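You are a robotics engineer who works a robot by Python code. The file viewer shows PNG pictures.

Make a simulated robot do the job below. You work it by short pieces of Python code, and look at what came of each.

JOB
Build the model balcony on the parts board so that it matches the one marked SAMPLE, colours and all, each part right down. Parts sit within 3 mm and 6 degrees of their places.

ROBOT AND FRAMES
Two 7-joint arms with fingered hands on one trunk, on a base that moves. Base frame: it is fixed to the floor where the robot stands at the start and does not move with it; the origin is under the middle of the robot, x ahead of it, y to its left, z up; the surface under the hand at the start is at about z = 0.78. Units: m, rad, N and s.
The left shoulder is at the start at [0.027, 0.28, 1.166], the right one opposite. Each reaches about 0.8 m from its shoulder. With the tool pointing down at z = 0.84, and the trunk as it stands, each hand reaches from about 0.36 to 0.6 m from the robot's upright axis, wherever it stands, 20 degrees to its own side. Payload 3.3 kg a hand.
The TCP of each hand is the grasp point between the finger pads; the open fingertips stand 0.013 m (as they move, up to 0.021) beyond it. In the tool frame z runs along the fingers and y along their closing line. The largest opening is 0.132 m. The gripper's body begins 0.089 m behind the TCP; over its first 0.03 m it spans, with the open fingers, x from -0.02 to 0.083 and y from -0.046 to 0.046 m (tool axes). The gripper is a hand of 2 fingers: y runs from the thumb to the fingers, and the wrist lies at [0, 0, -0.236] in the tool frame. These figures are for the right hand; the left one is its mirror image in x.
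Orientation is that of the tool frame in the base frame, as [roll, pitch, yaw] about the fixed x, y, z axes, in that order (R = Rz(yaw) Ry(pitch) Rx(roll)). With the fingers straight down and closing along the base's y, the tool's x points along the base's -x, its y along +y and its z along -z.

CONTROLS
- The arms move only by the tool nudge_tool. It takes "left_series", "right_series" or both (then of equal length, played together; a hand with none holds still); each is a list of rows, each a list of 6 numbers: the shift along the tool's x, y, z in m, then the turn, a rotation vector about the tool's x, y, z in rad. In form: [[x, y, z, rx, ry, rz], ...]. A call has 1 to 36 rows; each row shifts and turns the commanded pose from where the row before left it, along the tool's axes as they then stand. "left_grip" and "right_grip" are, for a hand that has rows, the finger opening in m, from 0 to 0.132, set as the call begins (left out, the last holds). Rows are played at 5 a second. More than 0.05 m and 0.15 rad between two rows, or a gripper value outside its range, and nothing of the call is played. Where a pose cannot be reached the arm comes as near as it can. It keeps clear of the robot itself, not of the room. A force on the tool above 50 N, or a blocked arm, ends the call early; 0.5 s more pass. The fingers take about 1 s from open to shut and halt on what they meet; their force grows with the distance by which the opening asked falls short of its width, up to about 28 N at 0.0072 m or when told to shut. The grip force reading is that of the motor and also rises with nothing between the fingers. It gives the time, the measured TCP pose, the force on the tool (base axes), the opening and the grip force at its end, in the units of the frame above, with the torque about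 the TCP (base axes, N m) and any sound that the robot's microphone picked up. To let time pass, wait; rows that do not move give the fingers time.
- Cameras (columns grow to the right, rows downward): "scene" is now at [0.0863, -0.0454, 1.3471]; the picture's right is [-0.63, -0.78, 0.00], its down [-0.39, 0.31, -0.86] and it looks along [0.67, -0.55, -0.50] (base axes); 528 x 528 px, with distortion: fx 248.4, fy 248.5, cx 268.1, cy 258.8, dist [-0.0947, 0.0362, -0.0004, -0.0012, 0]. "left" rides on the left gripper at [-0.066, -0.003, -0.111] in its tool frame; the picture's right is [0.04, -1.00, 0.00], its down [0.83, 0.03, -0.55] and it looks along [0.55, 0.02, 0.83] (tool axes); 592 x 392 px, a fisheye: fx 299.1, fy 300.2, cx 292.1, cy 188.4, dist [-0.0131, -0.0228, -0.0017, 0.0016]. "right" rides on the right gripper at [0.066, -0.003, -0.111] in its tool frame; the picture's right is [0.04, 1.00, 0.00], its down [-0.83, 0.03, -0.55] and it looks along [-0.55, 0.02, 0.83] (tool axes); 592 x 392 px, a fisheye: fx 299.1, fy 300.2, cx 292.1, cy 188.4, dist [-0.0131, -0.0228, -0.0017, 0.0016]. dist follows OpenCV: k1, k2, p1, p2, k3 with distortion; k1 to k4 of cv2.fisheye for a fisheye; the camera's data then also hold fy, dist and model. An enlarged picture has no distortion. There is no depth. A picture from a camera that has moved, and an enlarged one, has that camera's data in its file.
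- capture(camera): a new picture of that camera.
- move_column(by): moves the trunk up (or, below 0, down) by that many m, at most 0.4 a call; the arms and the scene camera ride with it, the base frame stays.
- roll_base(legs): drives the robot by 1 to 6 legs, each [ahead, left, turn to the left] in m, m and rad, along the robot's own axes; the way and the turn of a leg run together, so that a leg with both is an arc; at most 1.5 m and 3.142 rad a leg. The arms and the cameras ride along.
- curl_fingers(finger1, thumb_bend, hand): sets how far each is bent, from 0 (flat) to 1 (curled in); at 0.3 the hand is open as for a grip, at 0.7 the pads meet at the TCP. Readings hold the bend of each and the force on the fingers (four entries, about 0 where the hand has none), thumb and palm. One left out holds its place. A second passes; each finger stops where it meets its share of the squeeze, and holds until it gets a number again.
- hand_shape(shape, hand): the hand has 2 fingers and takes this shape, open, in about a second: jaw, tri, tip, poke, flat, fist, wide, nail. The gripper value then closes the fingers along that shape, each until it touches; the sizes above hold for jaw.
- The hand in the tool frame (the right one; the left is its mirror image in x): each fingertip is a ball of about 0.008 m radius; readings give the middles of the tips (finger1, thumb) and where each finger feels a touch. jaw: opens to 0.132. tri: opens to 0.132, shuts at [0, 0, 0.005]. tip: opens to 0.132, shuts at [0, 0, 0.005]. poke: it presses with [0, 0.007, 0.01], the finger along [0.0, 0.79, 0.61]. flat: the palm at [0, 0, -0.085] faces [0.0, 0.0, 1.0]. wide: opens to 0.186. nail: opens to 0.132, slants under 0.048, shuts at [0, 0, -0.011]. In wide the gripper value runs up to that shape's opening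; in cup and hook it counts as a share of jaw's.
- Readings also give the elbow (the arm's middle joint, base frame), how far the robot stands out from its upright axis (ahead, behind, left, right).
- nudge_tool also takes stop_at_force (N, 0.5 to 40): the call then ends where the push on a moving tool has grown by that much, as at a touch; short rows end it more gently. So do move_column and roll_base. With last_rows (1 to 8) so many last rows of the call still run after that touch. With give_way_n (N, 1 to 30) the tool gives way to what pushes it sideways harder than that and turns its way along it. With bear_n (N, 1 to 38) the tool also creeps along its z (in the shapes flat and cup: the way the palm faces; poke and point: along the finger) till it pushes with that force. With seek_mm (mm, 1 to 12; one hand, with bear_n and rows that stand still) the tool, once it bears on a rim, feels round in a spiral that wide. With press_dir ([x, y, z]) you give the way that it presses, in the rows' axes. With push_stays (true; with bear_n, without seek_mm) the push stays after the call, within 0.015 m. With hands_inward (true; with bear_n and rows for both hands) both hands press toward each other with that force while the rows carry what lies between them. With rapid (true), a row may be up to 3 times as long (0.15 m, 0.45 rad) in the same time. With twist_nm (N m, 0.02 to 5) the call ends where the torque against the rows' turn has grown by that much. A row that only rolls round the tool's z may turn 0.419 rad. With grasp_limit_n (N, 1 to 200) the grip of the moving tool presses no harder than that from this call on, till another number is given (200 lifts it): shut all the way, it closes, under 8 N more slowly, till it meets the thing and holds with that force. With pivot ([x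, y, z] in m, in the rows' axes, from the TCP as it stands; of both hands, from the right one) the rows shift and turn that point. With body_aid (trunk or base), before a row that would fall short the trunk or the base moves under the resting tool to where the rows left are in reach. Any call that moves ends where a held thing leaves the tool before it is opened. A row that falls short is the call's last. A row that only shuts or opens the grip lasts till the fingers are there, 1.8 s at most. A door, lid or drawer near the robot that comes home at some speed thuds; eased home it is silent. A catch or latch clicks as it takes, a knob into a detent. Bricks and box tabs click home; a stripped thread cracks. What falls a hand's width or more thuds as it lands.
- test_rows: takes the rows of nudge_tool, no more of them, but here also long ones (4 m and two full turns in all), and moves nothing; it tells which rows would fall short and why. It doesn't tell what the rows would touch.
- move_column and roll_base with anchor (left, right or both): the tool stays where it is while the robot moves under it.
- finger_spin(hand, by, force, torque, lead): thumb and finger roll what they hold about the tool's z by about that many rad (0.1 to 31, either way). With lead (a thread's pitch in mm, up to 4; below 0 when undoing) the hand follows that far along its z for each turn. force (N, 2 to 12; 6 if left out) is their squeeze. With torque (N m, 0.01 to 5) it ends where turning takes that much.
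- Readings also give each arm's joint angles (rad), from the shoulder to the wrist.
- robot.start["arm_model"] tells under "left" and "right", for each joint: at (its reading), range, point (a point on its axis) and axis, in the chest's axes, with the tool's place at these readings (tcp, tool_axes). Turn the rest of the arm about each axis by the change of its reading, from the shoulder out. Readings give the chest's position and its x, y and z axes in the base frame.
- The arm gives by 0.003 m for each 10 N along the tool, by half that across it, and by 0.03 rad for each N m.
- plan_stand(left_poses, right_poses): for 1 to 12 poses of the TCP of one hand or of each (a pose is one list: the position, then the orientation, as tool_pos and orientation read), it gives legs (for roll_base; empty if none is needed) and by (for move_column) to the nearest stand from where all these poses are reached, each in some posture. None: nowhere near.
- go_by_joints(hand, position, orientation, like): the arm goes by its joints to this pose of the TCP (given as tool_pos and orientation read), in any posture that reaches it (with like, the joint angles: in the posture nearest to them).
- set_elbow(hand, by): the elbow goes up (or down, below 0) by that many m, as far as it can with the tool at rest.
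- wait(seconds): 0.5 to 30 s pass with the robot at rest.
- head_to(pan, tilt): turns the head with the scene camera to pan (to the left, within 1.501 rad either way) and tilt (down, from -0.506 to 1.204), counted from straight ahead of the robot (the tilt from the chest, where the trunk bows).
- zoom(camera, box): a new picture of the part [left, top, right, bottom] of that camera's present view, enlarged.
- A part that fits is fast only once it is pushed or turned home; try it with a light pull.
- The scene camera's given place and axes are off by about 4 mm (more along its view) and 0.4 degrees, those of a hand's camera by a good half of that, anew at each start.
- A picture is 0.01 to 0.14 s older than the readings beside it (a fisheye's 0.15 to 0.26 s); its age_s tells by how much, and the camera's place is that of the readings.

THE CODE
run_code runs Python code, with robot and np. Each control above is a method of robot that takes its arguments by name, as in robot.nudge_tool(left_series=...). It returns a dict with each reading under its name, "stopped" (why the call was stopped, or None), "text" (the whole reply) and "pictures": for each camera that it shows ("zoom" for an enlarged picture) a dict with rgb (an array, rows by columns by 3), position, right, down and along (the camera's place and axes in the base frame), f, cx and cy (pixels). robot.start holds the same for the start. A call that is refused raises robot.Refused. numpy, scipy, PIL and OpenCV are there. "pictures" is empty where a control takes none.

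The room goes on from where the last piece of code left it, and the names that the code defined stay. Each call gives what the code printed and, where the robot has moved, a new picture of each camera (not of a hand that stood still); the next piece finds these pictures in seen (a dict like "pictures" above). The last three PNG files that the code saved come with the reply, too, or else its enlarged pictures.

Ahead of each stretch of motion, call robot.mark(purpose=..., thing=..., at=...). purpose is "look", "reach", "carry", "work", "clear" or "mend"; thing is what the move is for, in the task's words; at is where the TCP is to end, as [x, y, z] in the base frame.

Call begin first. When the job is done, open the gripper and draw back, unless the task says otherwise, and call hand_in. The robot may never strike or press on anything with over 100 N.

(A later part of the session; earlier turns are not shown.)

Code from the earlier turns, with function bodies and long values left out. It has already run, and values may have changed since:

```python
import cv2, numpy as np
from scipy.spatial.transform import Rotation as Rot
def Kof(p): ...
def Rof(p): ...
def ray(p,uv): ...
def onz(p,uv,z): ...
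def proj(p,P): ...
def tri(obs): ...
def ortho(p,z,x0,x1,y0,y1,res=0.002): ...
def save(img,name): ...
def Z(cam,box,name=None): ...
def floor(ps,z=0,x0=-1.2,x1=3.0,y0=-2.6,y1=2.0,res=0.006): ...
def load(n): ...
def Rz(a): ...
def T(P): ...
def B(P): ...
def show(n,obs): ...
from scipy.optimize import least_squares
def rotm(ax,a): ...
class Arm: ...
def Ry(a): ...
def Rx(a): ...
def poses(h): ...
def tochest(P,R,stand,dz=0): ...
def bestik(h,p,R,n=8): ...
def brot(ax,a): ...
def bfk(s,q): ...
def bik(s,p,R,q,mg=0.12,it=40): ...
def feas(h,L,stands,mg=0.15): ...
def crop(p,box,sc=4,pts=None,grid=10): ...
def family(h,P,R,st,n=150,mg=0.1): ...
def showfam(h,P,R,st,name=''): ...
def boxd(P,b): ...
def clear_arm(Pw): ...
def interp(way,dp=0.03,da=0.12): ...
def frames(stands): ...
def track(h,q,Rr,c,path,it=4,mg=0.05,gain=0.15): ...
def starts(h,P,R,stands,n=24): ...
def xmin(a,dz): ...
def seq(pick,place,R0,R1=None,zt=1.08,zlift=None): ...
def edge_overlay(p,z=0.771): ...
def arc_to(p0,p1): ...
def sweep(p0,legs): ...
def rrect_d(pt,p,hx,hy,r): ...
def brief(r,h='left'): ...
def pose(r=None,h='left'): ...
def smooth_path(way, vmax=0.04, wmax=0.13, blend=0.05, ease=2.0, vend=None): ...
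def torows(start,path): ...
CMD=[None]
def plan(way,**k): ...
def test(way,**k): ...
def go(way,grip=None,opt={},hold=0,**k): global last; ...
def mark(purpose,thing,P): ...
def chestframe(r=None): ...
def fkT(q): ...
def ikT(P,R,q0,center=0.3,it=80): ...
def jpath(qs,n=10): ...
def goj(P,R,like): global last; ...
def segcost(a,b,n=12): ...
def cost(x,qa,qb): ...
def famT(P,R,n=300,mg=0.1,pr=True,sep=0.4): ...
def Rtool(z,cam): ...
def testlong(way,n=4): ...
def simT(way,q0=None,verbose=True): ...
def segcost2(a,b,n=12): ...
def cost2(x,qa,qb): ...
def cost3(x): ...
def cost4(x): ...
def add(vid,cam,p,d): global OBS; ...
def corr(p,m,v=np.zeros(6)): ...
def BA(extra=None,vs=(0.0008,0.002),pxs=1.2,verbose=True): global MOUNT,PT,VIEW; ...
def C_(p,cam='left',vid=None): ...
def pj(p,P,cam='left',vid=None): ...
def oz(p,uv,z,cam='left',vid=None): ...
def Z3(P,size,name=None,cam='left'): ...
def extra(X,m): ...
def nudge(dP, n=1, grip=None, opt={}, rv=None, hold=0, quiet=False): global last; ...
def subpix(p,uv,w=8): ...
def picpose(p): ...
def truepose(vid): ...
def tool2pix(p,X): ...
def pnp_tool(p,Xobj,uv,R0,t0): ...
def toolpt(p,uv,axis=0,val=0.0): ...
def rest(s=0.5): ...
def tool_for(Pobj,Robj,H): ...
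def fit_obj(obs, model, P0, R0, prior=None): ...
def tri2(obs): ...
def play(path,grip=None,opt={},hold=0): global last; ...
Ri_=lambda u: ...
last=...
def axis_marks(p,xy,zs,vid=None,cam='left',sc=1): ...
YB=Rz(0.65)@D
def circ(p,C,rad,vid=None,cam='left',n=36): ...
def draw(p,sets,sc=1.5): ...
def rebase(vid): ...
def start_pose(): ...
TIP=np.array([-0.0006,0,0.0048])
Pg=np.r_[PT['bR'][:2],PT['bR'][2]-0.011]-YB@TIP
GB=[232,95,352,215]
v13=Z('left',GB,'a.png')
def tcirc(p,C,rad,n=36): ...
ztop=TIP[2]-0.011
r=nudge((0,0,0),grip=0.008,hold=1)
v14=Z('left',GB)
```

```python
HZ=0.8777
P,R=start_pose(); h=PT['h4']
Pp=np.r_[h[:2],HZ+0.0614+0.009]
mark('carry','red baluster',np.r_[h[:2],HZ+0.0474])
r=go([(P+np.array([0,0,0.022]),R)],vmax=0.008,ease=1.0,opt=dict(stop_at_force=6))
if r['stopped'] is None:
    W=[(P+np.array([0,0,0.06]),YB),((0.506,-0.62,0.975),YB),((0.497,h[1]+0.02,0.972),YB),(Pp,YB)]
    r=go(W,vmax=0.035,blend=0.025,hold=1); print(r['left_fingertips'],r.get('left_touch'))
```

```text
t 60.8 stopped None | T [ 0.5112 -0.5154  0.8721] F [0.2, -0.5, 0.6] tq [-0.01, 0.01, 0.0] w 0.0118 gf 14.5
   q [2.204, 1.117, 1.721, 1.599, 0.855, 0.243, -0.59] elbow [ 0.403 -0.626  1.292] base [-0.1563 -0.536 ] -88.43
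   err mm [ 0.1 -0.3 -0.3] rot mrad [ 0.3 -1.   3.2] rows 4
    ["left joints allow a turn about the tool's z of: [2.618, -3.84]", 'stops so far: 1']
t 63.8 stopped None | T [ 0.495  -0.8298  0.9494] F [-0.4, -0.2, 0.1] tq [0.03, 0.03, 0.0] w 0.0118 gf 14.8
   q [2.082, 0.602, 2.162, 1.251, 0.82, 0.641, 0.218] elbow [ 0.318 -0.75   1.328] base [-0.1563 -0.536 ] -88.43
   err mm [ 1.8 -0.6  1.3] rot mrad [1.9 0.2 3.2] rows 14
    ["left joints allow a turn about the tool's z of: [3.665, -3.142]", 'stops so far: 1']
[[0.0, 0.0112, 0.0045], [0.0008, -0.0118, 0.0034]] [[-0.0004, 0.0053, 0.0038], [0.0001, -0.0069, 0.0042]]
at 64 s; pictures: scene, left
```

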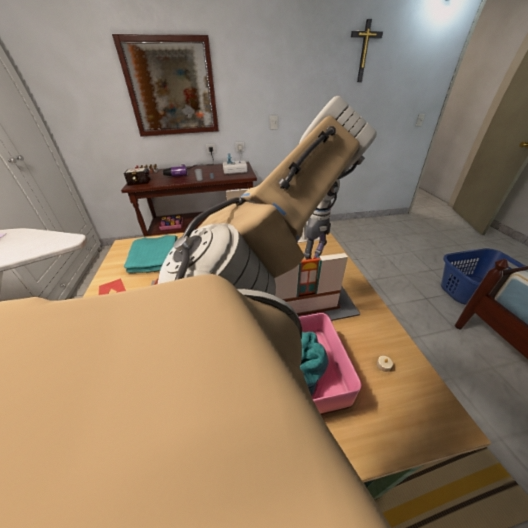

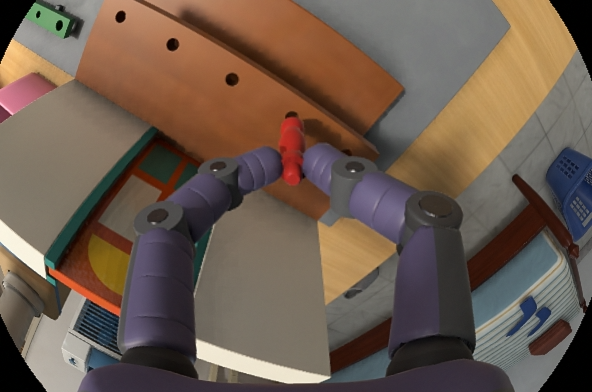

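```python
V15=dict(seen); seen_now={'left':V15['left']}
v15=Z('left',GB,'a.png')
v15h=Z('left',[100,0,320,135],'b.png')
print([pj(v15h,PT[n]).round(1) for n in ['h1','h2','h3','h4']],pj(v15,PT['h4']))
save(draw(v15,[circ(v15,PT['h4'],0.0043)]),'a.png')
```

```text
[array([ 95.2, 175.8]), array([266. , 292.4]), array([407.8, 388.3]), array([528. , 470.7])] [290.4434 124.5986]
at 64 s; pictures: b.png, a.png
```

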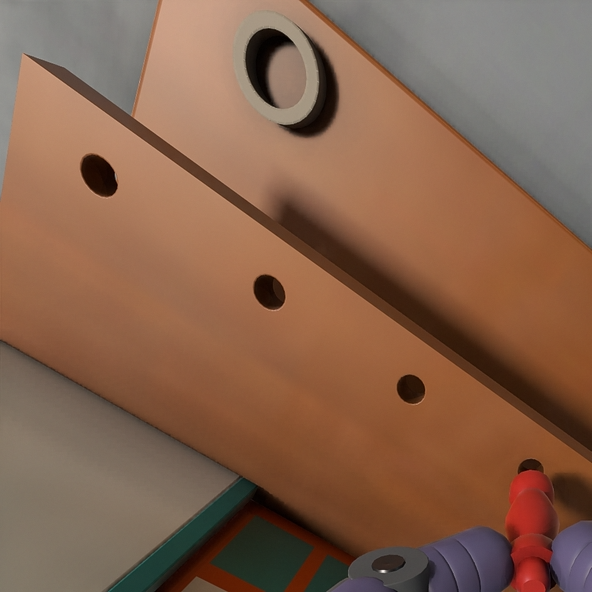

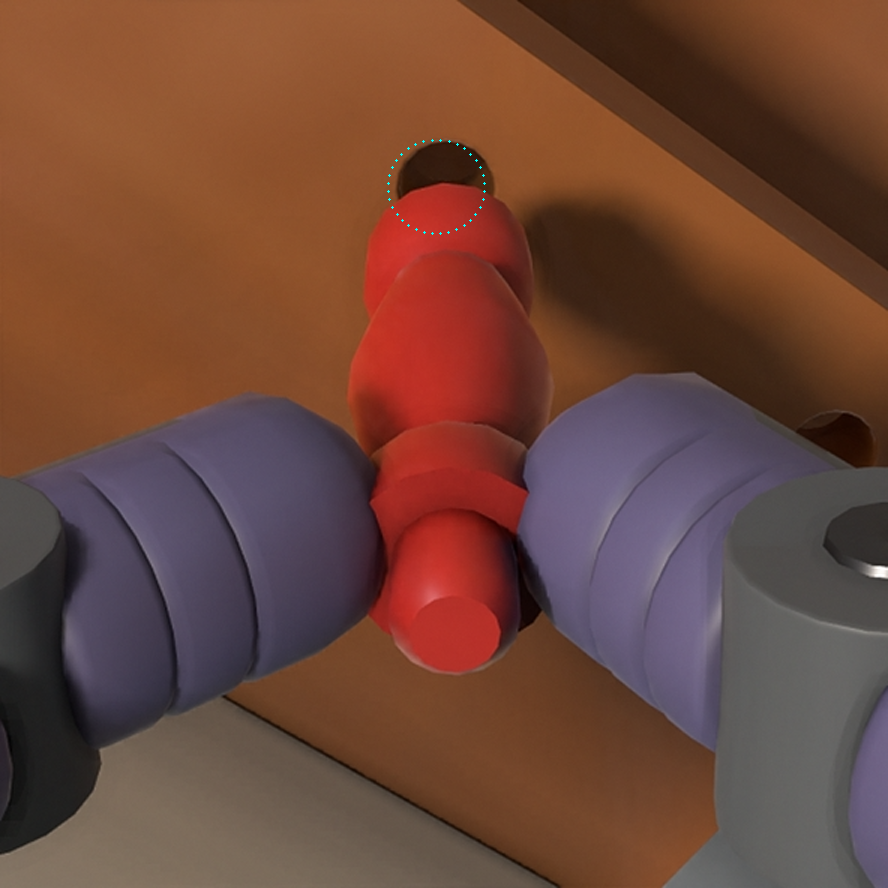

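```python
add('L15','left',v15h,{'h1':(99.5,175),'h2':(269.5,292),'h3':(411,389),'ring':(277,68.5),'flFL':(24,53)})
add('L15','left',v15,{'h4':(297.3,125.3)})
BA(extra,verbose=False); print((VIEW['L15']*1000).round(1),(MOUNT['left']*1000).round(1))
def circ_center(p,u,vtop,z,rad):
    def f(x):
        c=tcirc(p,(x[0],x[1],z),rad,n=180); return [(c[:,0].min()+c[:,0].max())/2-u,c[:,1].min()-vtop]
    return np.r_[least_squares(f,[0,0],x_scale=0.001).x,z]
def bal_axis(p,top,low,zt=None):
    zt=ztop if zt is None else zt
    a=toolpt(p,top,2,zt); b=circ_center(p,low[0],low[1],zt+0.0536,0.0065); return a,b,b+(b-a)/0.0536*0.012
print('ref',bal_axis(v13,(298.7,410.7),(297.3,119.3)))
a,b,tipt=bal_axis(v15,(304,422.7),(299.3,122)); print(a,b,tipt)
Pt,Rt=truepose('L15'); print('true',Pt,Rot.from_matrix(Rt@YB.T).as_rotvec())
print('peg tip - hole',(Pt+Rt@tipt-PT['h4'])*1000,'collar - hole',(Pt+Rt@b-PT['h4'])*1000,'top - hole',(Pt+Rt@a-PT['h4'])*1000)
print('hole from this picture',oz(v15,(297.3,125.3),PT['h4'][2],vid='L15'),PT['h4'])
```

```text
[-0.5 -0.   0.  -0.  -0.2 -0.9] [-0.   0.7  3.5 -3.6  2.   0.7]
ref (array([-0.0006, -0.0004, -0.0062]), array([-0.0004, -0.0004,  0.0474]), array([-0.0003, -0.0004,  0.0594]))
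[ 0.0006 -0.0008 -0.0062] [-0.     -0.0006  0.0474] [-0.0002 -0.0006  0.0594]
true [ 0.4955 -0.8276  0.9491] [0.0021 0.0012 0.0023]
peg tip - hole [ 2.4925  1.5614 12.1246] collar - hole [ 2.4164  1.4142 24.1245] top - hole [ 2.0762  0.7566 77.7236]
hole from this picture [ 0.4934 -0.8294  0.8776] [ 0.4934 -0.8294  0.8776]
at 64 s; pictures: none, as the robot has not moved
```

```python
rebase('L15')
d=PT['h4']-(Pt+Rt@tipt); P,R=start_pose()
path=[(P+np.array([d[0],d[1],0])*0.7+np.array([0,0,-0.002]),R),(P+np.array([d[0],d[1],-0.0055]),R),(P+np.array([d[0],d[1],-0.0085]),R)]
r=play(path,hold=2)
rest(0.3)
v16=Z('left',GB); v16h=Z('left',[100,0,320,135])
def holes_auto(p,names,vid=None):
    out={}
    g=p['rgb'].astype(np.float32)[...,0]
    for n in names:
        c=circ(p,PT[n],0.0043,vid,n=48); c0=c.mean(0)
        if not(15<c0[0]<577 and 15<c0[1]<577): continue
        nrm=(c-c0)/np.linalg.norm(c-c0,axis=1,keepdims=True); gs=cv2.GaussianBlur(g,(0,0),0.8)
        def score(o,s=1.0):
            cc=c0+(c-c0)*s+o
            f=lambda q: cv2.remap(gs,q[:,0].astype(np.float32)[None],q[:,1].astype(np.float32)[None],cv2.INTER_LINEAR)[0]
            return np.clip(f(cc+1.5*nrm)-f(cc-1.5*nrm),-10,40).mean()
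        best=max(((score(np.array([i,j]),s),i,j,s) for i in range(-14,15) for j in range(-14,15) for s in (0.96,1.0,1.04)))
        best=max(((score(np.array([best[1]+i,best[2]+j]),s),best[1]+i,best[2]+j,s) for i in np.arange(-1,1.1,0.25) for j in np.arange(-1,1.1,0.25) for s in (0.94,0.97,1.0,1.03)))
        out[n]=(pj(p,PT[n],vid=vid)+np.array(best[1:3]),best[0],best[3])
    return out
ha=holes_auto(v16h,['h1','h2','h3']); print(ha, holes_auto(v15h,['h1','h2','h3']))
save(np.hstack([draw(v16h,[v[0] for v in ha.values()],1.3),draw(v16,[circ(v16,PT['h4'],0.0043)],1.3)]),'a.png')
```

```text
t 65.1 stopped None | T [ 0.4931 -0.8308  0.94  ] F [0.1, -0.2, 0.1] tq [-0.02, 0.0, 0.0] w 0.0118 gf 15.0
   q [2.059, 0.599, 2.178, 1.255, 0.815, 0.618, 0.22] elbow [ 0.313 -0.753  1.324] base [-0.1563 -0.536 ] -88.43
   err mm [ 0.1 -1.6 -0.6] meanF [0.35, -0.22, -0.56]
{'h1': (array([ 64.7382, 155.81  ]), np.float32(40.0), 1.0), 'h2': (array([249.5581, 281.0056]), np.float32(40.0), 1.0), 'h3': (array([401.0437, 384.3609]), np.float32(40.0), 0.97)} {'h1': (array([ 99.9639, 176.811 ]), np.float32(40.0), 1.0), 'h2': (array([270.6855, 292.106 ]), np.float32(40.0), 1.0), 'h3': (array([411.9727, 389.2581]), np.float32(40.0), 0.97)}
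at 65 s; pictures: scene, left, a.png
```

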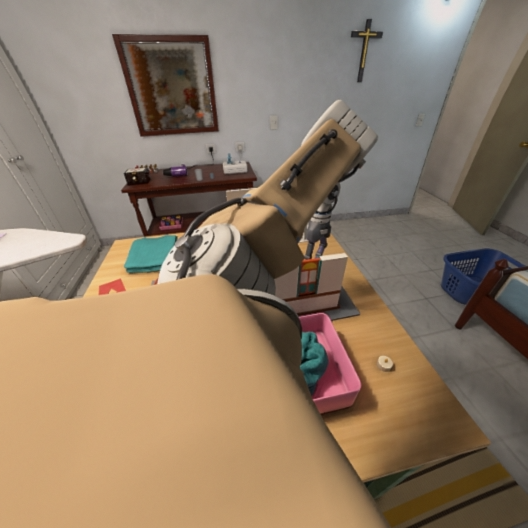

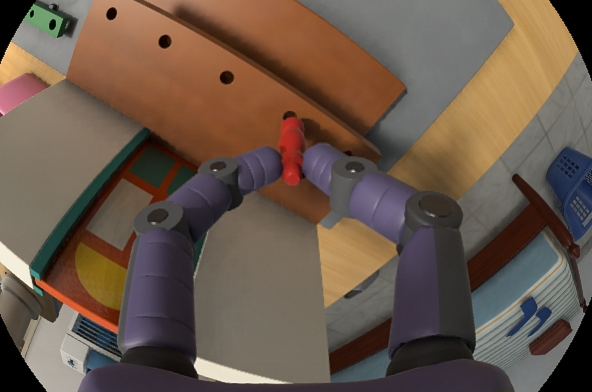

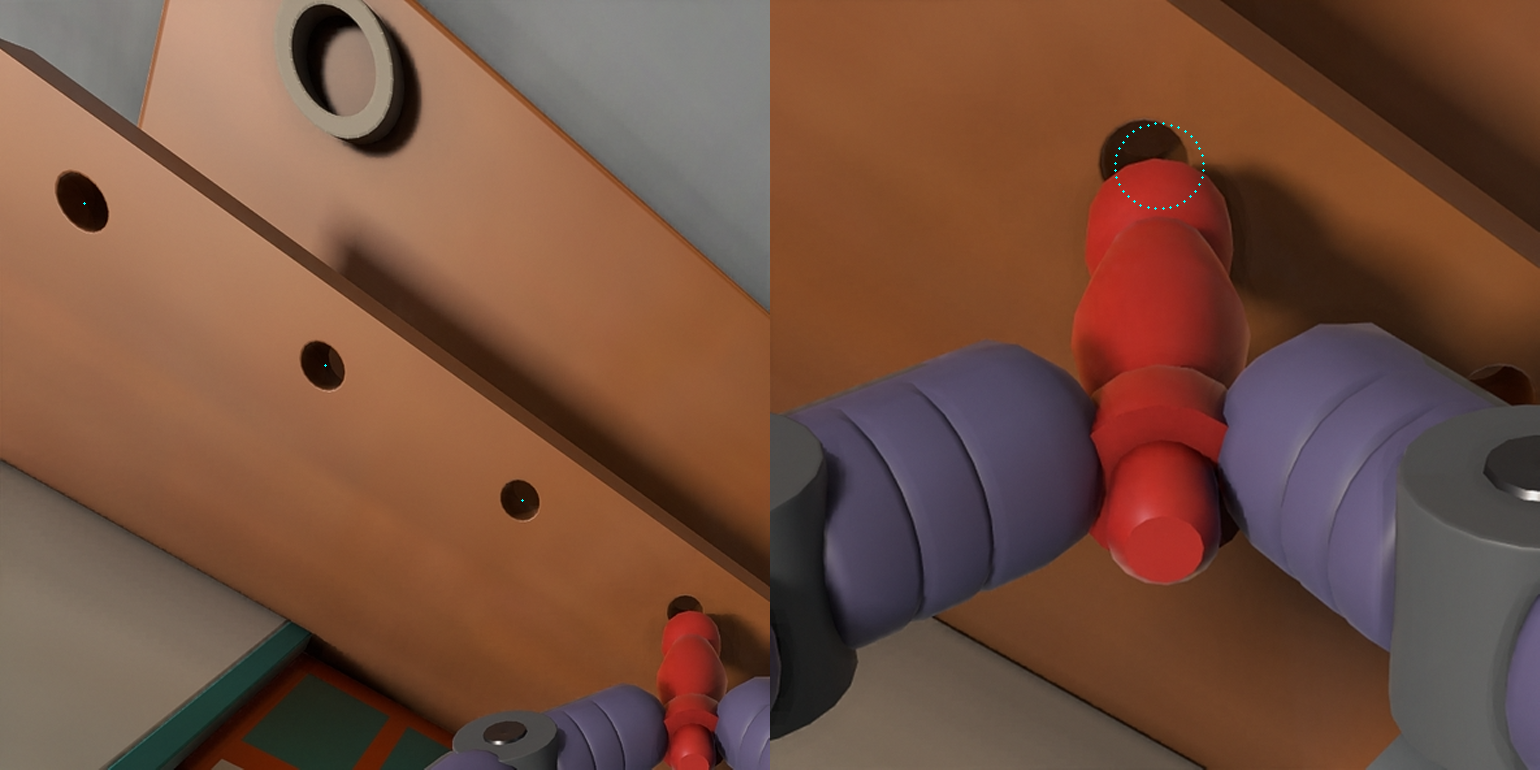

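```python
def holes_auto(p,names,vid=None,rad=0.0043,rng_=16,ch=0,partial=None):
    out={}
    gs=cv2.GaussianBlur(p['rgb'].astype(np.float32)[...,ch],(0,0),0.8)
    f=lambda q: cv2.remap(gs,q[...,0].astype(np.float32),q[...,1].astype(np.float32),cv2.INTER_LINEAR)
    for n in names:
        c=circ(p,PT[n],rad,vid,n=60); c0=c.mean(0)
        if not(10<c0[0]<582 and 10<c0[1]<582): continue
        if partial is not None and n in partial: c=c[c[:,1]<c0[1]+partial[n]]
        nrm=(c-c0)/np.linalg.norm(c-c0,axis=1,keepdims=True)
        def sc(O,s):
            cc=c0+(c-c0)*s+O[:,None]; a=f(cc+1.2*nrm); b=f(cc-1.2*nrm)
            return np.tanh((a-b)/(a+b+10)*2).mean(1)
        G=np.array([(i,j) for i in range(-rng_,rng_+1) for j in range(-rng_,rng_+1)],float)
        b=max(((sc(G,s).max(),tuple(G[sc(G,s).argmax()]),s) for s in (0.96,1.0,1.04)))
        G=np.array(b[1])+np.array([(i,j) for i in np.arange(-1.5,1.6,0.25) for j in np.arange(-1.5,1.6,0.25)])
        b=max(((sc(G,s).max(),tuple(G[sc(G,s).argmax()]),s) for s in (0.94,0.96,0.98,1.0,1.02,1.04)))
        out[n]=(pj(p,PT[n],vid=vid)+np.array(b[1]),round(float(b[0]),2),b[2])
    return out
def locate(obs,vid,sig=(0.0015,0.0025),cam='left'):
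    # obs: (pic, point, uv)
    def f(v):
        return np.r_[np.concatenate([(proj(corr(p,MOUNT[cam],v),B(X))-np.array(uv))/0.7 for p,X,uv in obs]),v/np.repeat(sig,3)]
    s=least_squares(f,np.zeros(6),x_scale=0.001); VIEW[vid]=s.x
    print('locate',(s.x*1000).round(1),'res',(s.fun[:-6]*0.7).round(1))
    return picpose(corr(obs[0][0],s.x))
ha=holes_auto(v16h,['h1','h2','h3']); hb=holes_auto(v16,['h4'],partial={'h4':-3}); print(ha,hb,holes_auto(v15h,['h1','h2','h3']),holes_auto(v15,['h4'],partial={'h4':-3}))
Pt,Rt=locate([(v16h,PT[n],v[0]) for n,v in ha.items()]+[(v16,PT[n],v[0]) for n,v in hb.items()],'L16')
print(Pt,Rot.from_matrix(Rt@YB.T).as_rotvec(),'peg tip - hole',(Pt+Rt@tipt-PT['h4'])*1000)
```

```text
{'h1': (array([ 62.9882, 155.06  ]), 0.71, 0.98), 'h2': (array([247.8081, 281.0056]), 0.69, 0.98), 'h3': (array([399.5437, 384.3609]), 0.64, 0.96)} {'h4': (array([286.8909, 125.5938]), 0.49, 1.0)} {'h1': (array([ 98.7139, 175.561 ]), 0.71, 0.96), 'h2': (array([269.1855, 291.856 ]), 0.69, 0.96), 'h3': (array([410.7227, 388.7581]), 0.64, 0.96)} {'h4': (array([296.8165, 125.8725]), 0.5, 1.0)}
locate [ 1.4  0.3 -0.2 -0.3  0.4  1.1] res [ 0.1 -0.2 -0.   0.2 -0.  -0.2  0.   0.1]
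[ 0.4935 -0.8304  0.9401] [ 0.0007 -0.0007  0.002 ] peg tip - hole [ 0.5656 -1.3931  3.0926]
at 65 s; pictures: none, as the robot has not moved
```

```python
rebase_pose=lambda P,R: CMD.__setitem__(0,(P,R))
rebase_pose(Pt,Rt)
d=(PT['h4']-(Pt+Rt@tipt))*0.85; P,R=start_pose()
mark('work','red baluster',np.r_[PT['h4'][:2],HZ+0.0474])
path=[(P+np.array([d[0],d[1],0]),R)]+[(P+np.array([d[0],d[1],-0.0014*k]),R) for k in range(1,13)]
r=play(path,opt=dict(stop_at_force=2.5),hold=2); print(r['left_fingertips'])
```

```text
t 68.5 stopped stopped in row 14 (left hand): the force on the tool changed by as much as was asked; the commanded pose now lies on the row's line, as far along as the tool got | T [ 0.4923 -0.8286  0.9247] F [0.4, -0.6, -0.5] tq [-0.05, 0.01, 0.04] w 0.0125 gf 16.1
   q [2.018, 0.606, 2.201, 1.255, 0.806, 0.583, 0.218] elbow [ 0.313 -0.756  1.312] base [-0.1563 -0.536 ] -88.43
   err mm [-0.7  0.7  1.4] meanF None
    ["stopped in row 14 (left hand): the force on the tool changed by as much as was asked; the commanded pose now lies on the row's line, as far along as the tool got"]
[[0.0, 0.0112, 0.0045], [-0.0001, -0.0126, 0.0037]]
at 68 s; pictures: scene, left
```

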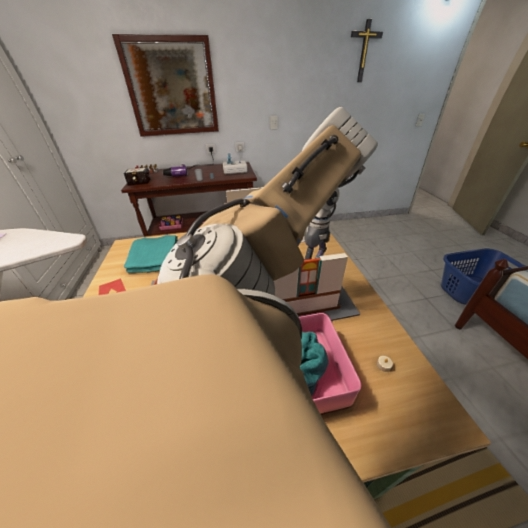

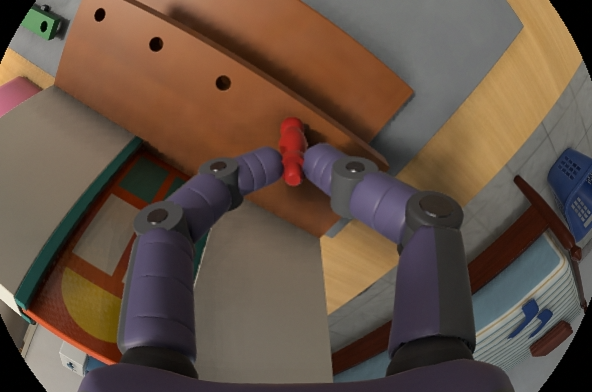

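```python
P,R=pose()
mark('clear','red baluster',P+np.array([0,0,0.04]))
r=nudge((0,0,0),grip=0.032)
Pg=np.r_[PT['bY'][:2],PT['bY'][2]-0.011]-YB@TIP
mark('reach','yellow baluster',Pg)
W=[(np.r_[P[:2],0.972],YB),((0.507,-0.66,0.975),YB),(Pg+np.array([0,-0.01,0.075]),YB),(Pg+np.array([0,0,0.025]),YB)]
r=go(W,vmax=0.04,blend=0.025,hold=1)
```

```text
t 69.5 stopped None | T [ 0.4923 -0.8286  0.9245] F [-0.1, -0.3, -0.6] tq [-0.02, 0.01, 0.02] w 0.0313 gf 0.1
   q [2.018, 0.606, 2.201, 1.255, 0.806, 0.583, 0.218] elbow [ 0.313 -0.756  1.312] base [-0.1563 -0.536 ] -88.43
   moved mm [ 0.   0.  -0.2]
    ['stops so far: 1']
t 72.8 stopped None | T [ 0.5094 -0.4669  0.876 ] F [0.1, 0.3, 1.2] tq [-0.02, -0.01, 0.0] w 0.0313 gf 0.1
   q [2.267, 1.223, 1.559, 1.55, 0.942, 0.236, -0.654] elbow [ 0.411 -0.598  1.282] base [-0.1564 -0.5359] -88.43
   err mm [-2.3 -1.8  0.7] rot mrad [ 0.7 -2.   1.2] rows 15
    ["left joints allow a turn about the tool's z of: [2.443, -3.84]", 'stops so far: 1']
at 73 s; pictures: scene, left
```

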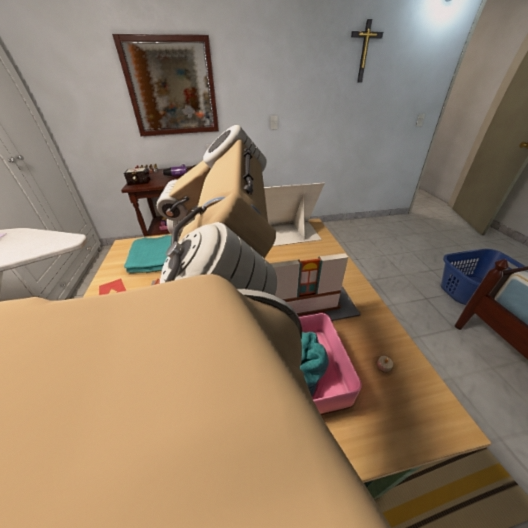

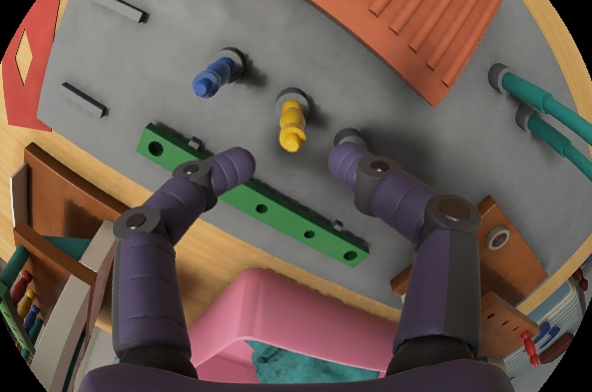

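```python
V17=dict(seen); seen_now={'left':V17['left']}
v17=Z('left',GB); v17w=Z('left',[130,100,380,290])
def rail_holes(p):
    o=holes_auto(p,['r1','r5'],rad=0.0065,ch=1); o.update(holes_auto(p,['r2','r3','r4'],rad=0.0047,ch=1)); return {n:v for n,v in o.items() if v[1]>0.3}
ha=rail_holes(v17w); print(ha)
Pt,Rt=locate([(v17w,PT[n],v[0]) for n,v in ha.items()],'L17'); print(Pt)
xy=PT['bY'][:2]; zt=PT['bY'][2]
save(np.hstack([draw(v17,[circ(v17,np.r_[xy,zt-dz],rad,'L17') for dz,rad in [(0,0.0025),(0.008,0.0065),(0.0536,0.011)]],1.3),draw(v17w,[v[0] for v in ha.values()],1.3)]),'a.png')
```

```text
{'r1': (array([ 87.7289, 189.7697]), 0.66, 0.94), 'r5': (array([520.152 , 422.2373]), 0.59, 0.94), 'r3': (array([332.1533, 321.1742]), 0.68, 0.94), 'r4': (array([432.0809, 374.7212]), 0.64, 0.94)}
locate [-0.5  0.2  0.3 -0.4 -0.   0.4] res [ 0.2 -0.1  0.3 -0.1 -0.3  0.1 -0.2  0.1]
[ 0.5097 -0.466   0.875 ]
at 73 s; pictures: a.png
```

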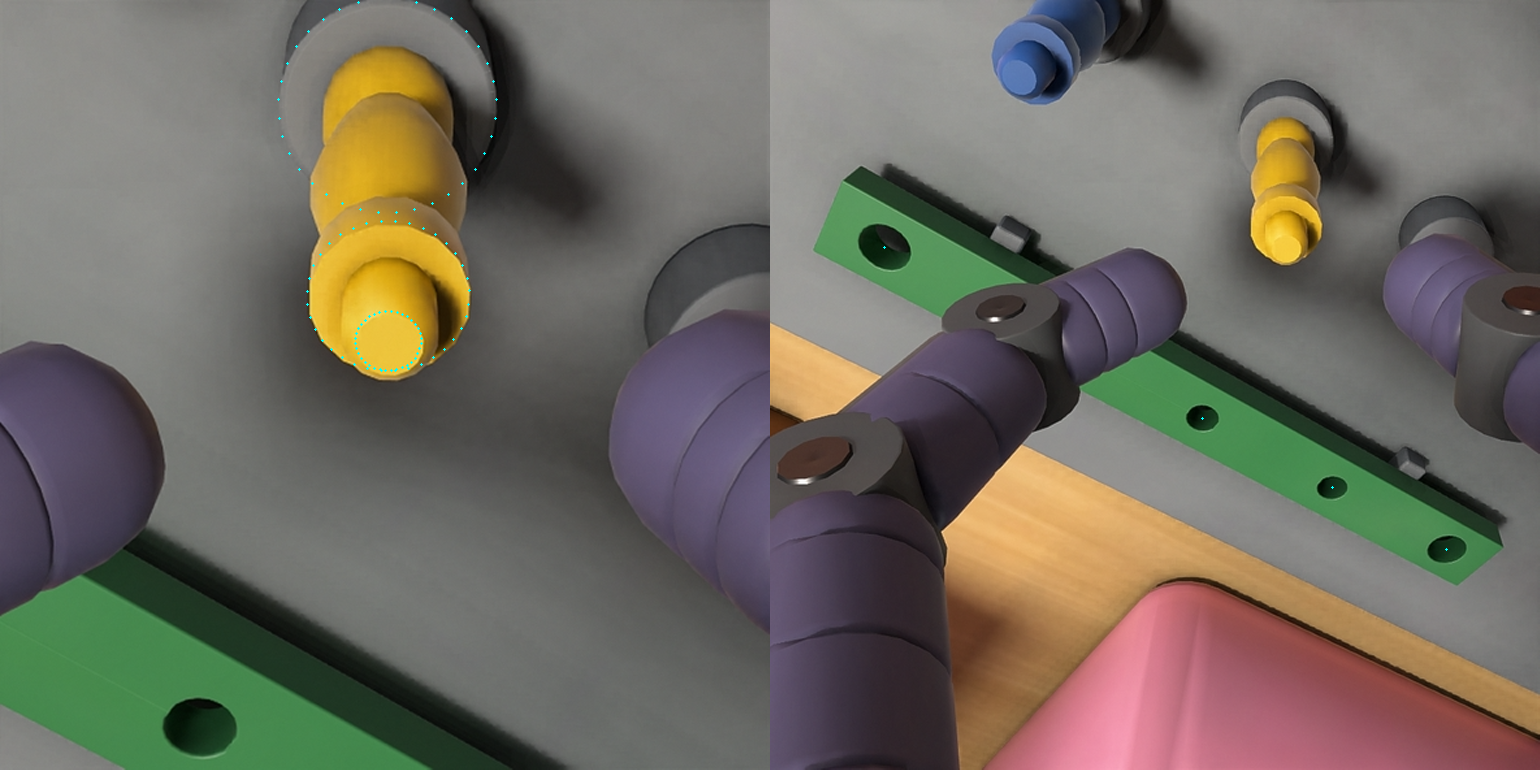

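```python
TIP=np.array([0.0,-0.0004,0.0043]); ztop=TIP[2]-0.011
def pick_bal(n,name,Pt,Rt):
    global vg
    rebase_pose(Pt,Rt); Pg=np.r_[PT[n][:2],PT[n][2]-0.011]-YB@TIP
    mark('reach',name,Pg)
    r=go([(Pg+np.array([0,0,0.012]),YB),(Pg,YB)],vmax=0.012,blend=0.0,ease=1.0,hold=1); rest(0.3)
    p=Z('left',[60,80,380,320]); ha=rail_holes(p); print({k:v[1] for k,v in ha.items()})
    P,R=locate([(p,PT[k],v[0]) for k,v in ha.items()],'tmp'); off=R.T@(Pg-P); print('offset in tool mm',off*1000)
    if np.abs(off).max()>0.0016: return False
    r=nudge((0,0,0),grip=0.008,hold=1); print(r['left_fingertips'],r['left_finger forces'])
    rebase_pose(P,R)
    return r['left_grasp_force']>8
def carry_bal(hn,name,low=0.008):
    P,R=start_pose(); h=PT[hn]; Pp=np.r_[h[:2],HZ+0.0594+low]-np.r_[(YB@TIP)[:2],0]
    mark('carry',name,np.r_[h[:2],HZ+0.0474])
    r=go([(P+np.array([0,0,0.02]),R)],vmax=0.008,ease=1.0,opt=dict(stop_at_force=6))
    if r['stopped'] is not None: return r
    W=[(P+np.array([0,0,0.06]),YB),((0.506,-0.62,0.975),YB),((0.497,h[1]+0.01,0.975),YB),(Pp,YB)]
    return go(W,vmax=0.035,blend=0.02,hold=1)
if pick_bal('bY','yellow baluster',Pt,Rt): r=carry_bal('h3','yellow baluster')
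```

```text
t 74.0 stopped None | T [ 0.5141 -0.4662  0.8487] F [-0.6, 0.4, -0.7] tq [-0.02, 0.01, -0.01] w 0.0313 gf 0.1
   q [2.262, 1.286, 1.653, 1.484, 0.855, 0.241, -0.656] elbow [ 0.415 -0.586  1.267] base [-0.1563 -0.536 ] -88.43
   err mm [ 2.1 -1.7 -1.1] rot mrad [ 1.7 -1.2  1.2] rows 5
    ["left joints allow a turn about the tool's z of: [2.443, -3.84]", 'stops so far: 1']
{'r1': 0.65, 'r5': 0.59, 'r3': 0.68, 'r4': 0.65}
locate [ 0.6  0.2  0.2 -0.5  0.6  0.7] res [ 0.2 -0.2  0.1  0.1 -0.2  0.1 -0.   0.1]
offset in tool mm [1.2975 2.4903 0.0982]
at 74 s; pictures: scene, left, 174_zoom.png
```

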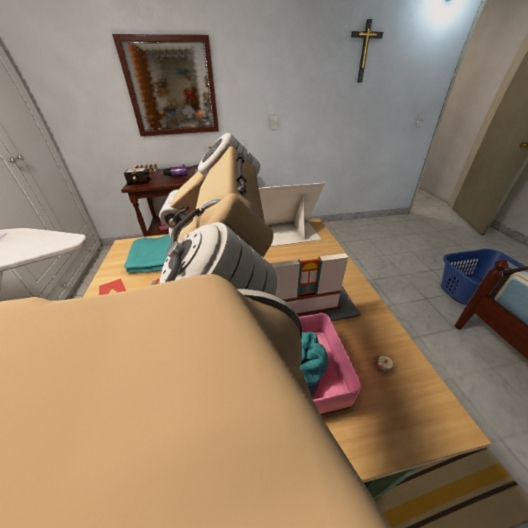

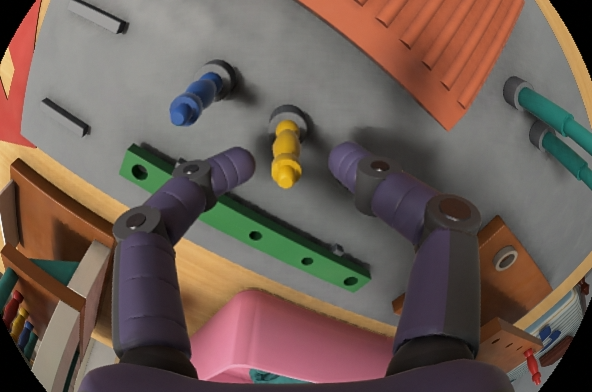

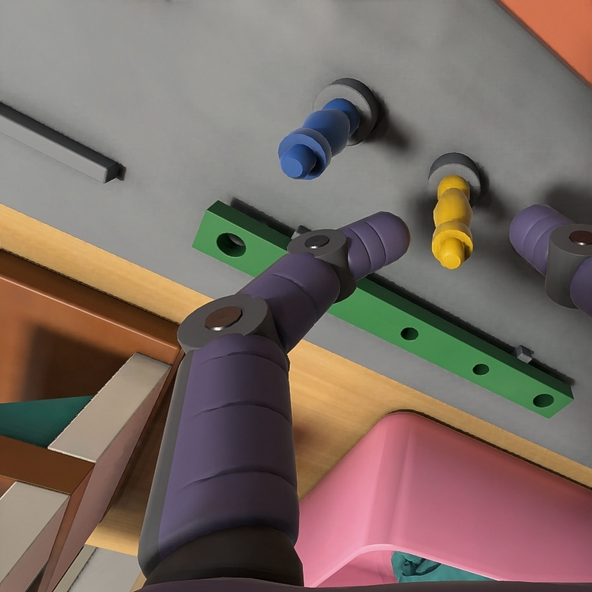

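```python
def loc_rail():
    rest(0.3); p=Z('left',[60,80,380,320]); ha=rail_holes(p)
    return locate([(p,PT[k],v[0]) for k,v in ha.items()],'tmp')
def centre_and_close(Pg,loc,grip,tol=0.0012,tries=2):
    for k in range(tries+1):
        P,R=loc(); off=Pg-P; print('offset in tool mm',R.T@off*1000); rebase_pose(P,R)
        if np.abs(R.T@off)[:2].max()<tol and abs(off[2])<0.0018: break
        if k==tries: return False
        nudge(off*0.9,hold=1,quiet=True)
    r=nudge((0,0,0),grip=grip,hold=1); print(r['left_fingertips'],r['left_finger forces'])
    return r['left_grasp_force']>8
Pg=np.r_[PT['bY'][:2],PT['bY'][2]-0.011]-YB@TIP
if centre_and_close(Pg,loc_rail,0.008):
    r=carry_bal('h3','yellow baluster')
```

```text
locate [ 0.6  0.2  0.2 -0.5  0.6  0.7] res [ 0.2 -0.2  0.1  0.1 -0.2  0.1 -0.   0.1]
offset in tool mm [1.2975 2.4903 0.0982]
locate [ 1.1 -0.6  0.8  0.2  0.8  0.4] res [ 0.2 -0.1  0.1  0.  -0.2  0.  -0.   0. ]
offset in tool mm [-0.2539 -0.075   0.5554]
t 75.8 stopped None | T [ 0.5117 -0.4642  0.8522] F [-0.1, 0.3, -0.3] tq [0.0, -0.01, 0.0] w 0.0133 gf 20.6
   q [2.258, 1.283, 1.644, 1.501, 0.862, 0.23, -0.665] elbow [ 0.415 -0.583  1.268] base [-0.1563 -0.536 ] -88.43
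   moved mm [ 0.1  0.  -0.2]
    ['stops so far: 1']
[[-0.0002, 0.0113, 0.0034], [0.0001, -0.0123, 0.0021]] [16.5, 0.0, 0.0, 0.0, 16.6, 0.0]
t 77.1 stopped None | T [ 0.5097 -0.4656  0.8706] F [-0.3, 0.0, -0.3] tq [0.02, -0.01, 0.0] w 0.0133 gf 19.9
   q [2.262, 1.239, 1.574, 1.534, 0.932, 0.234, -0.654] elbow [ 0.414 -0.593  1.278] base [-0.1564 -0.5359] -88.43
   err mm [-2.  -1.1  0.2] rot mrad [0.5 2.6 0.1] rows 4
    ["left joints allow a turn about the tool's z of: [2.443, -3.84]", 'stops so far: 1']
t 80.3 stopped None | T [ 0.4923 -0.7836  0.9438] F [1.0, -0.7, -0.2] tq [0.01, -0.01, 0.0] w 0.0129 gf 9.0
   q [2.087, 0.586, 2.03, 1.419, 0.895, 0.513, 0.113] elbow [ 0.314 -0.753  1.332] base [-0.1563 -0.536 ] -88.43
   err mm [-1.3  0.3 -1.3] rot mrad [-2.4  5.7  1.2] rows 15
    ["left joints allow a turn about the tool's z of: [3.316, -3.491]", 'stops so far: 1']
at 80 s; pictures: scene, left, 176_zoom.png, 178_zoom.png
```

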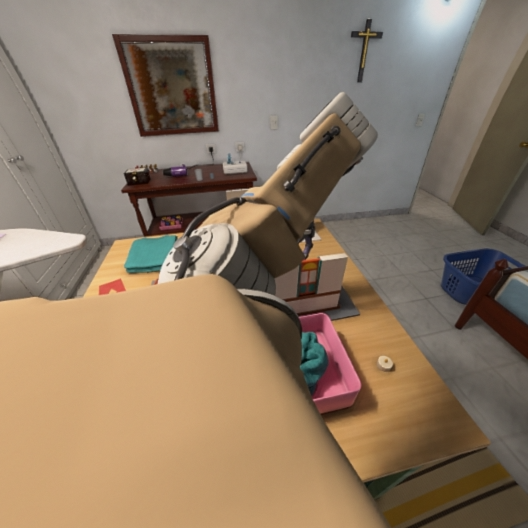

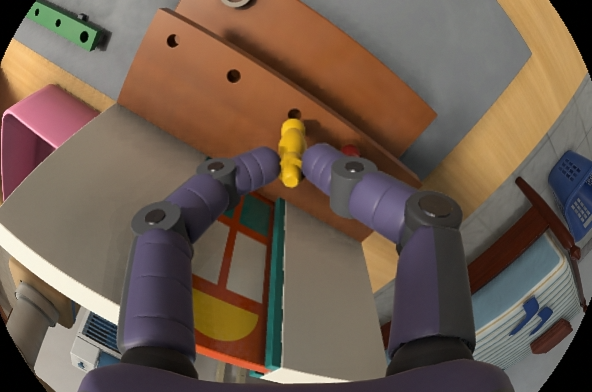

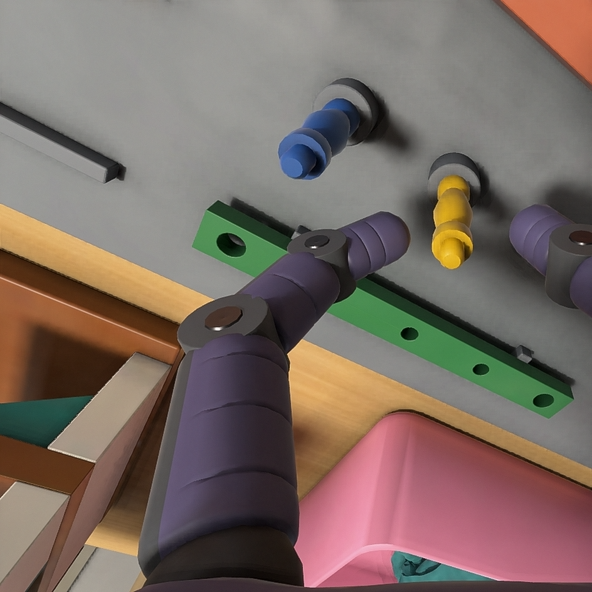

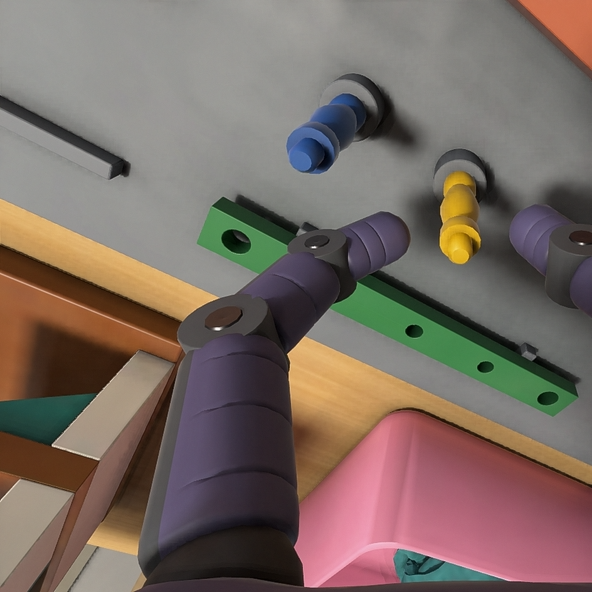

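```python
print(last['left_fingertips'],last['left_finger forces'],last.get('left_touch'))
def loc_floor(names,target,vid):
    global vz,vh
    rest(0.3); vz=Z('left',GB); vh=Z('left',[100,0,320,135])
    ha={n:v for n,v in holes_auto(vh,names).items() if v[1]>0.4}; hb={n:v for n,v in holes_auto(vz,[target],partial={target:-3},rng_=30).items() if v[1]>0.35}; print({n:v[1] for n,v in {**ha,**hb}.items()})
    return locate([(vh,PT[n],v[0]) for n,v in ha.items()]+[(vz,PT[n],v[0]) for n,v in hb.items()],vid)
Pt,Rt=loc_floor(['h1','h2'],'h3','L19')
save(draw(vz,[circ(vz,PT['h3'],0.0043,'L19')]),'a.png')
```

```text
[[0.0001, 0.0115, 0.0032], [-0.0006, -0.0124, 0.0036]] [7.0, 0.0, 0.0, 0.1, 7.0, 0.1] [[0.0012, 0.007, 0.0043], [0.0006, -0.0061, 0.0036]]
{'h1': 0.48, 'h2': 0.63, 'h3': 0.55}
locate [-0.1  0.6 -0.7 -0.1 -0.3  0.1] res [-0.1 -0.2  0.1  0.4  0.  -0. ]
at 80 s; pictures: a.png
```

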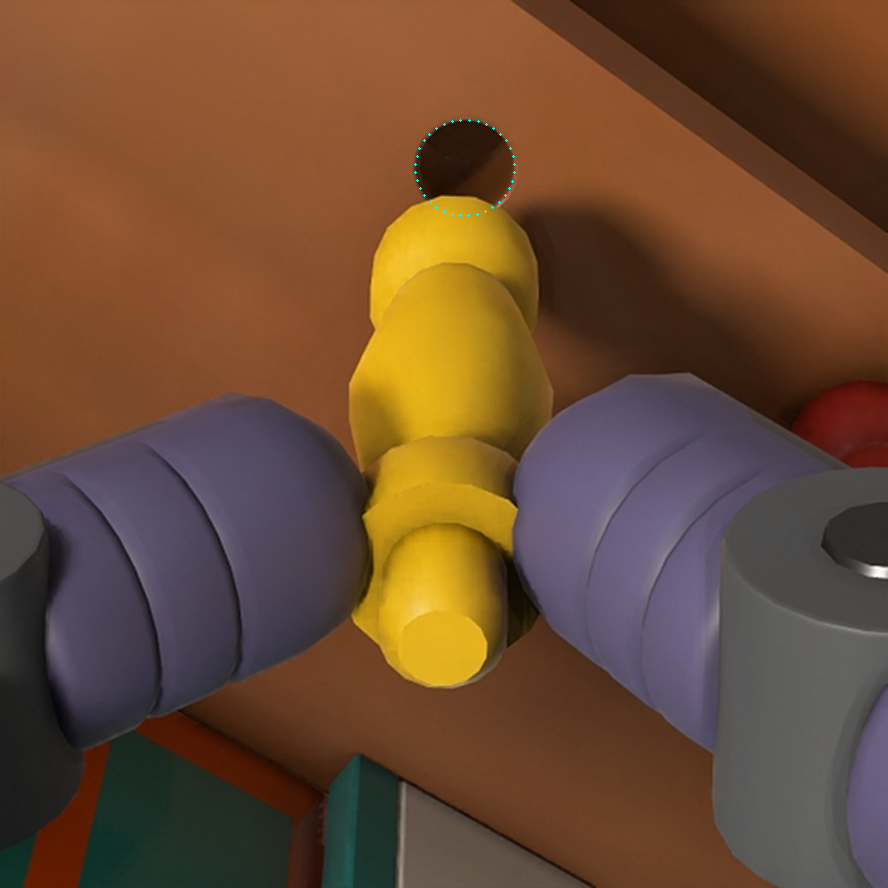

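```python
a,b,tipt=bal_axis(vz,(295,432),(303,130),zt=-0.0068); print(a,b,tipt)
def approach(hn,Pt,Rt,tipt,hz=0.0025,gain=1.0):
    rebase_pose(Pt,Rt); d=PT[hn]+np.array([0,0,hz])-(Pt+Rt@tipt); print('move mm',d*1000); d[:2]*=gain; P,R=start_pose()
    n=max(2,int(np.ceil(abs(d[2])/0.003)))
    path=[(P+np.array([d[0],d[1],0])*min(1,(k+1)/2)+np.array([0,0,d[2]*(k+1)/n]),R) for k in range(n)]
    return play(path,hold=1)
r=approach('h3',Pt,Rt,tipt)
Pt,Rt=loc_floor(['h1','h2'],'h3','L20'); print('peg tip - hole',(Pt+Rt@tipt-PT['h3'])*1000)
save(draw(vz,[circ(vz,PT['h3'],0.0043,'L20'),tool2pix(vz,a),tcirc(vz,b,0.0065)]),'a.png')
```

```text
[ 0.0012 -0.     -0.0068] [ 0.0007 -0.001   0.0468] [ 0.0006 -0.0013  0.0588]
move mm [ 0.8984 -0.2747 -7.4734]
t 81.3 stopped None | T [ 0.4927 -0.7839  0.936 ] F [-0.7, 0.2, -0.4] tq [0.0, -0.02, 0.02] w 0.0129 gf 8.5
   q [2.063, 0.595, 2.047, 1.41, 0.888, 0.496, 0.113] elbow [ 0.313 -0.75   1.329] base [-0.1563 -0.536 ] -88.43
   err mm [-1.2 -1.3 -3. ] meanF None
{'h1': 0.49, 'h2': 0.63, 'h3': 0.44}
locate [ 0.9  0.1  0.1 -0.2  0.1  0.9] res [ 0.1 -0.2 -0.   0.1 -0.   0.1]
peg tip - hole [ 0.6623 -0.5791  0.7979]
at 81 s; pictures: scene, left, a.png
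```

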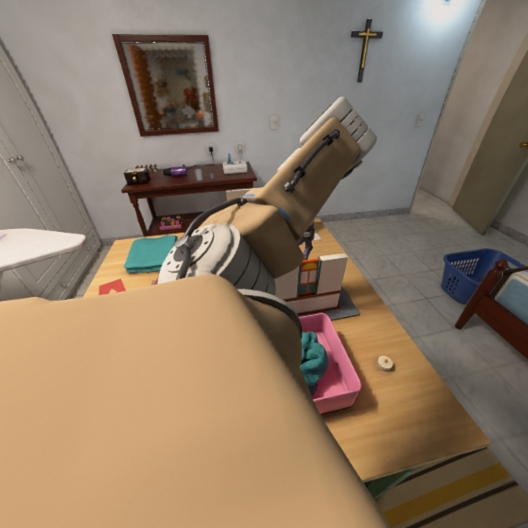

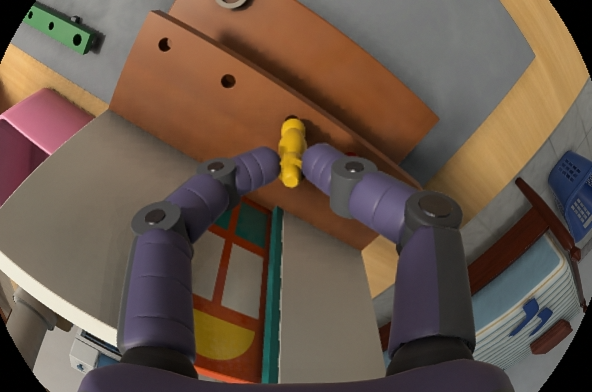

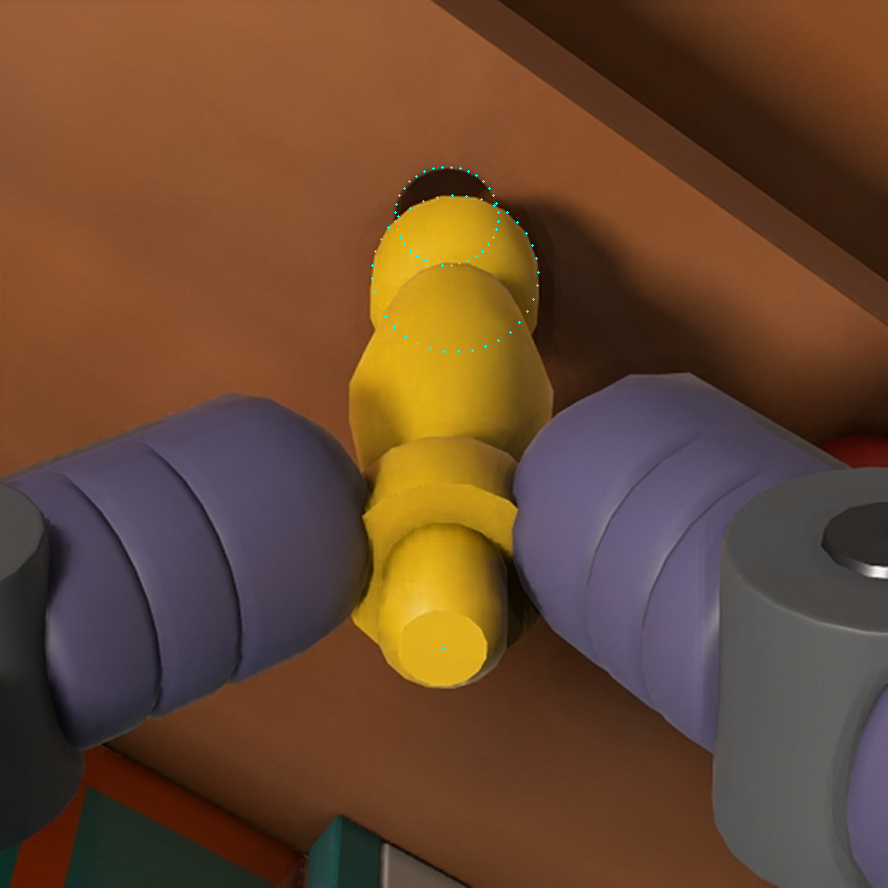

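```python
def insert(hn,name,Pt,Rt,tipt,plen=0.012,extra_=0.002,f=2.5):
    rebase_pose(Pt,Rt); off=Pt+Rt@tipt-PT[hn]; d=-off*0.8; P,R=start_pose(); depth=off[2]+plen
    mark('work',name,P+np.array([d[0],d[1],-depth]))
    n=int(np.ceil((depth+extra_)/0.0015))
    path=[(P+np.array([d[0],d[1],0]),R)]+[(P+np.array([d[0],d[1],-(depth+extra_)*k/n]),R) for k in range(1,n+1)]
    r=play(path,opt=dict(stop_at_force=f),hold=2); print('expected seat z',P[2]-depth,r['left_fingertips']); return r,P[2]-depth
r,zs=insert('h3','yellow baluster',Pt,Rt,tipt)
```

```text
t 84.1 stopped stopped in row 11 (left hand): the force on the tool changed by as much as was asked; the commanded pose now lies on the row's line, as far along as the tool got | T [ 0.4926 -0.7826  0.9255] F [-0.1, -0.2, 0.6] tq [-0.03, -0.05, 0.0] w 0.0122 gf 8.5
   q [2.033, 0.602, 2.068, 1.408, 0.881, 0.471, 0.112] elbow [ 0.315 -0.752  1.319] base [-0.1563 -0.536 ] -88.43
   err mm [-1.4  0.2  3. ] meanF None
    ["stopped in row 11 (left hand): the force on the tool changed by as much as was asked; the commanded pose now lies on the row's line, as far along as the tool got"]
expected seat z 0.9245038544791263 [[0.0001, 0.0115, 0.0032], [-0.0004, -0.0136, 0.004]]
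at 84 s; pictures: scene, left
```

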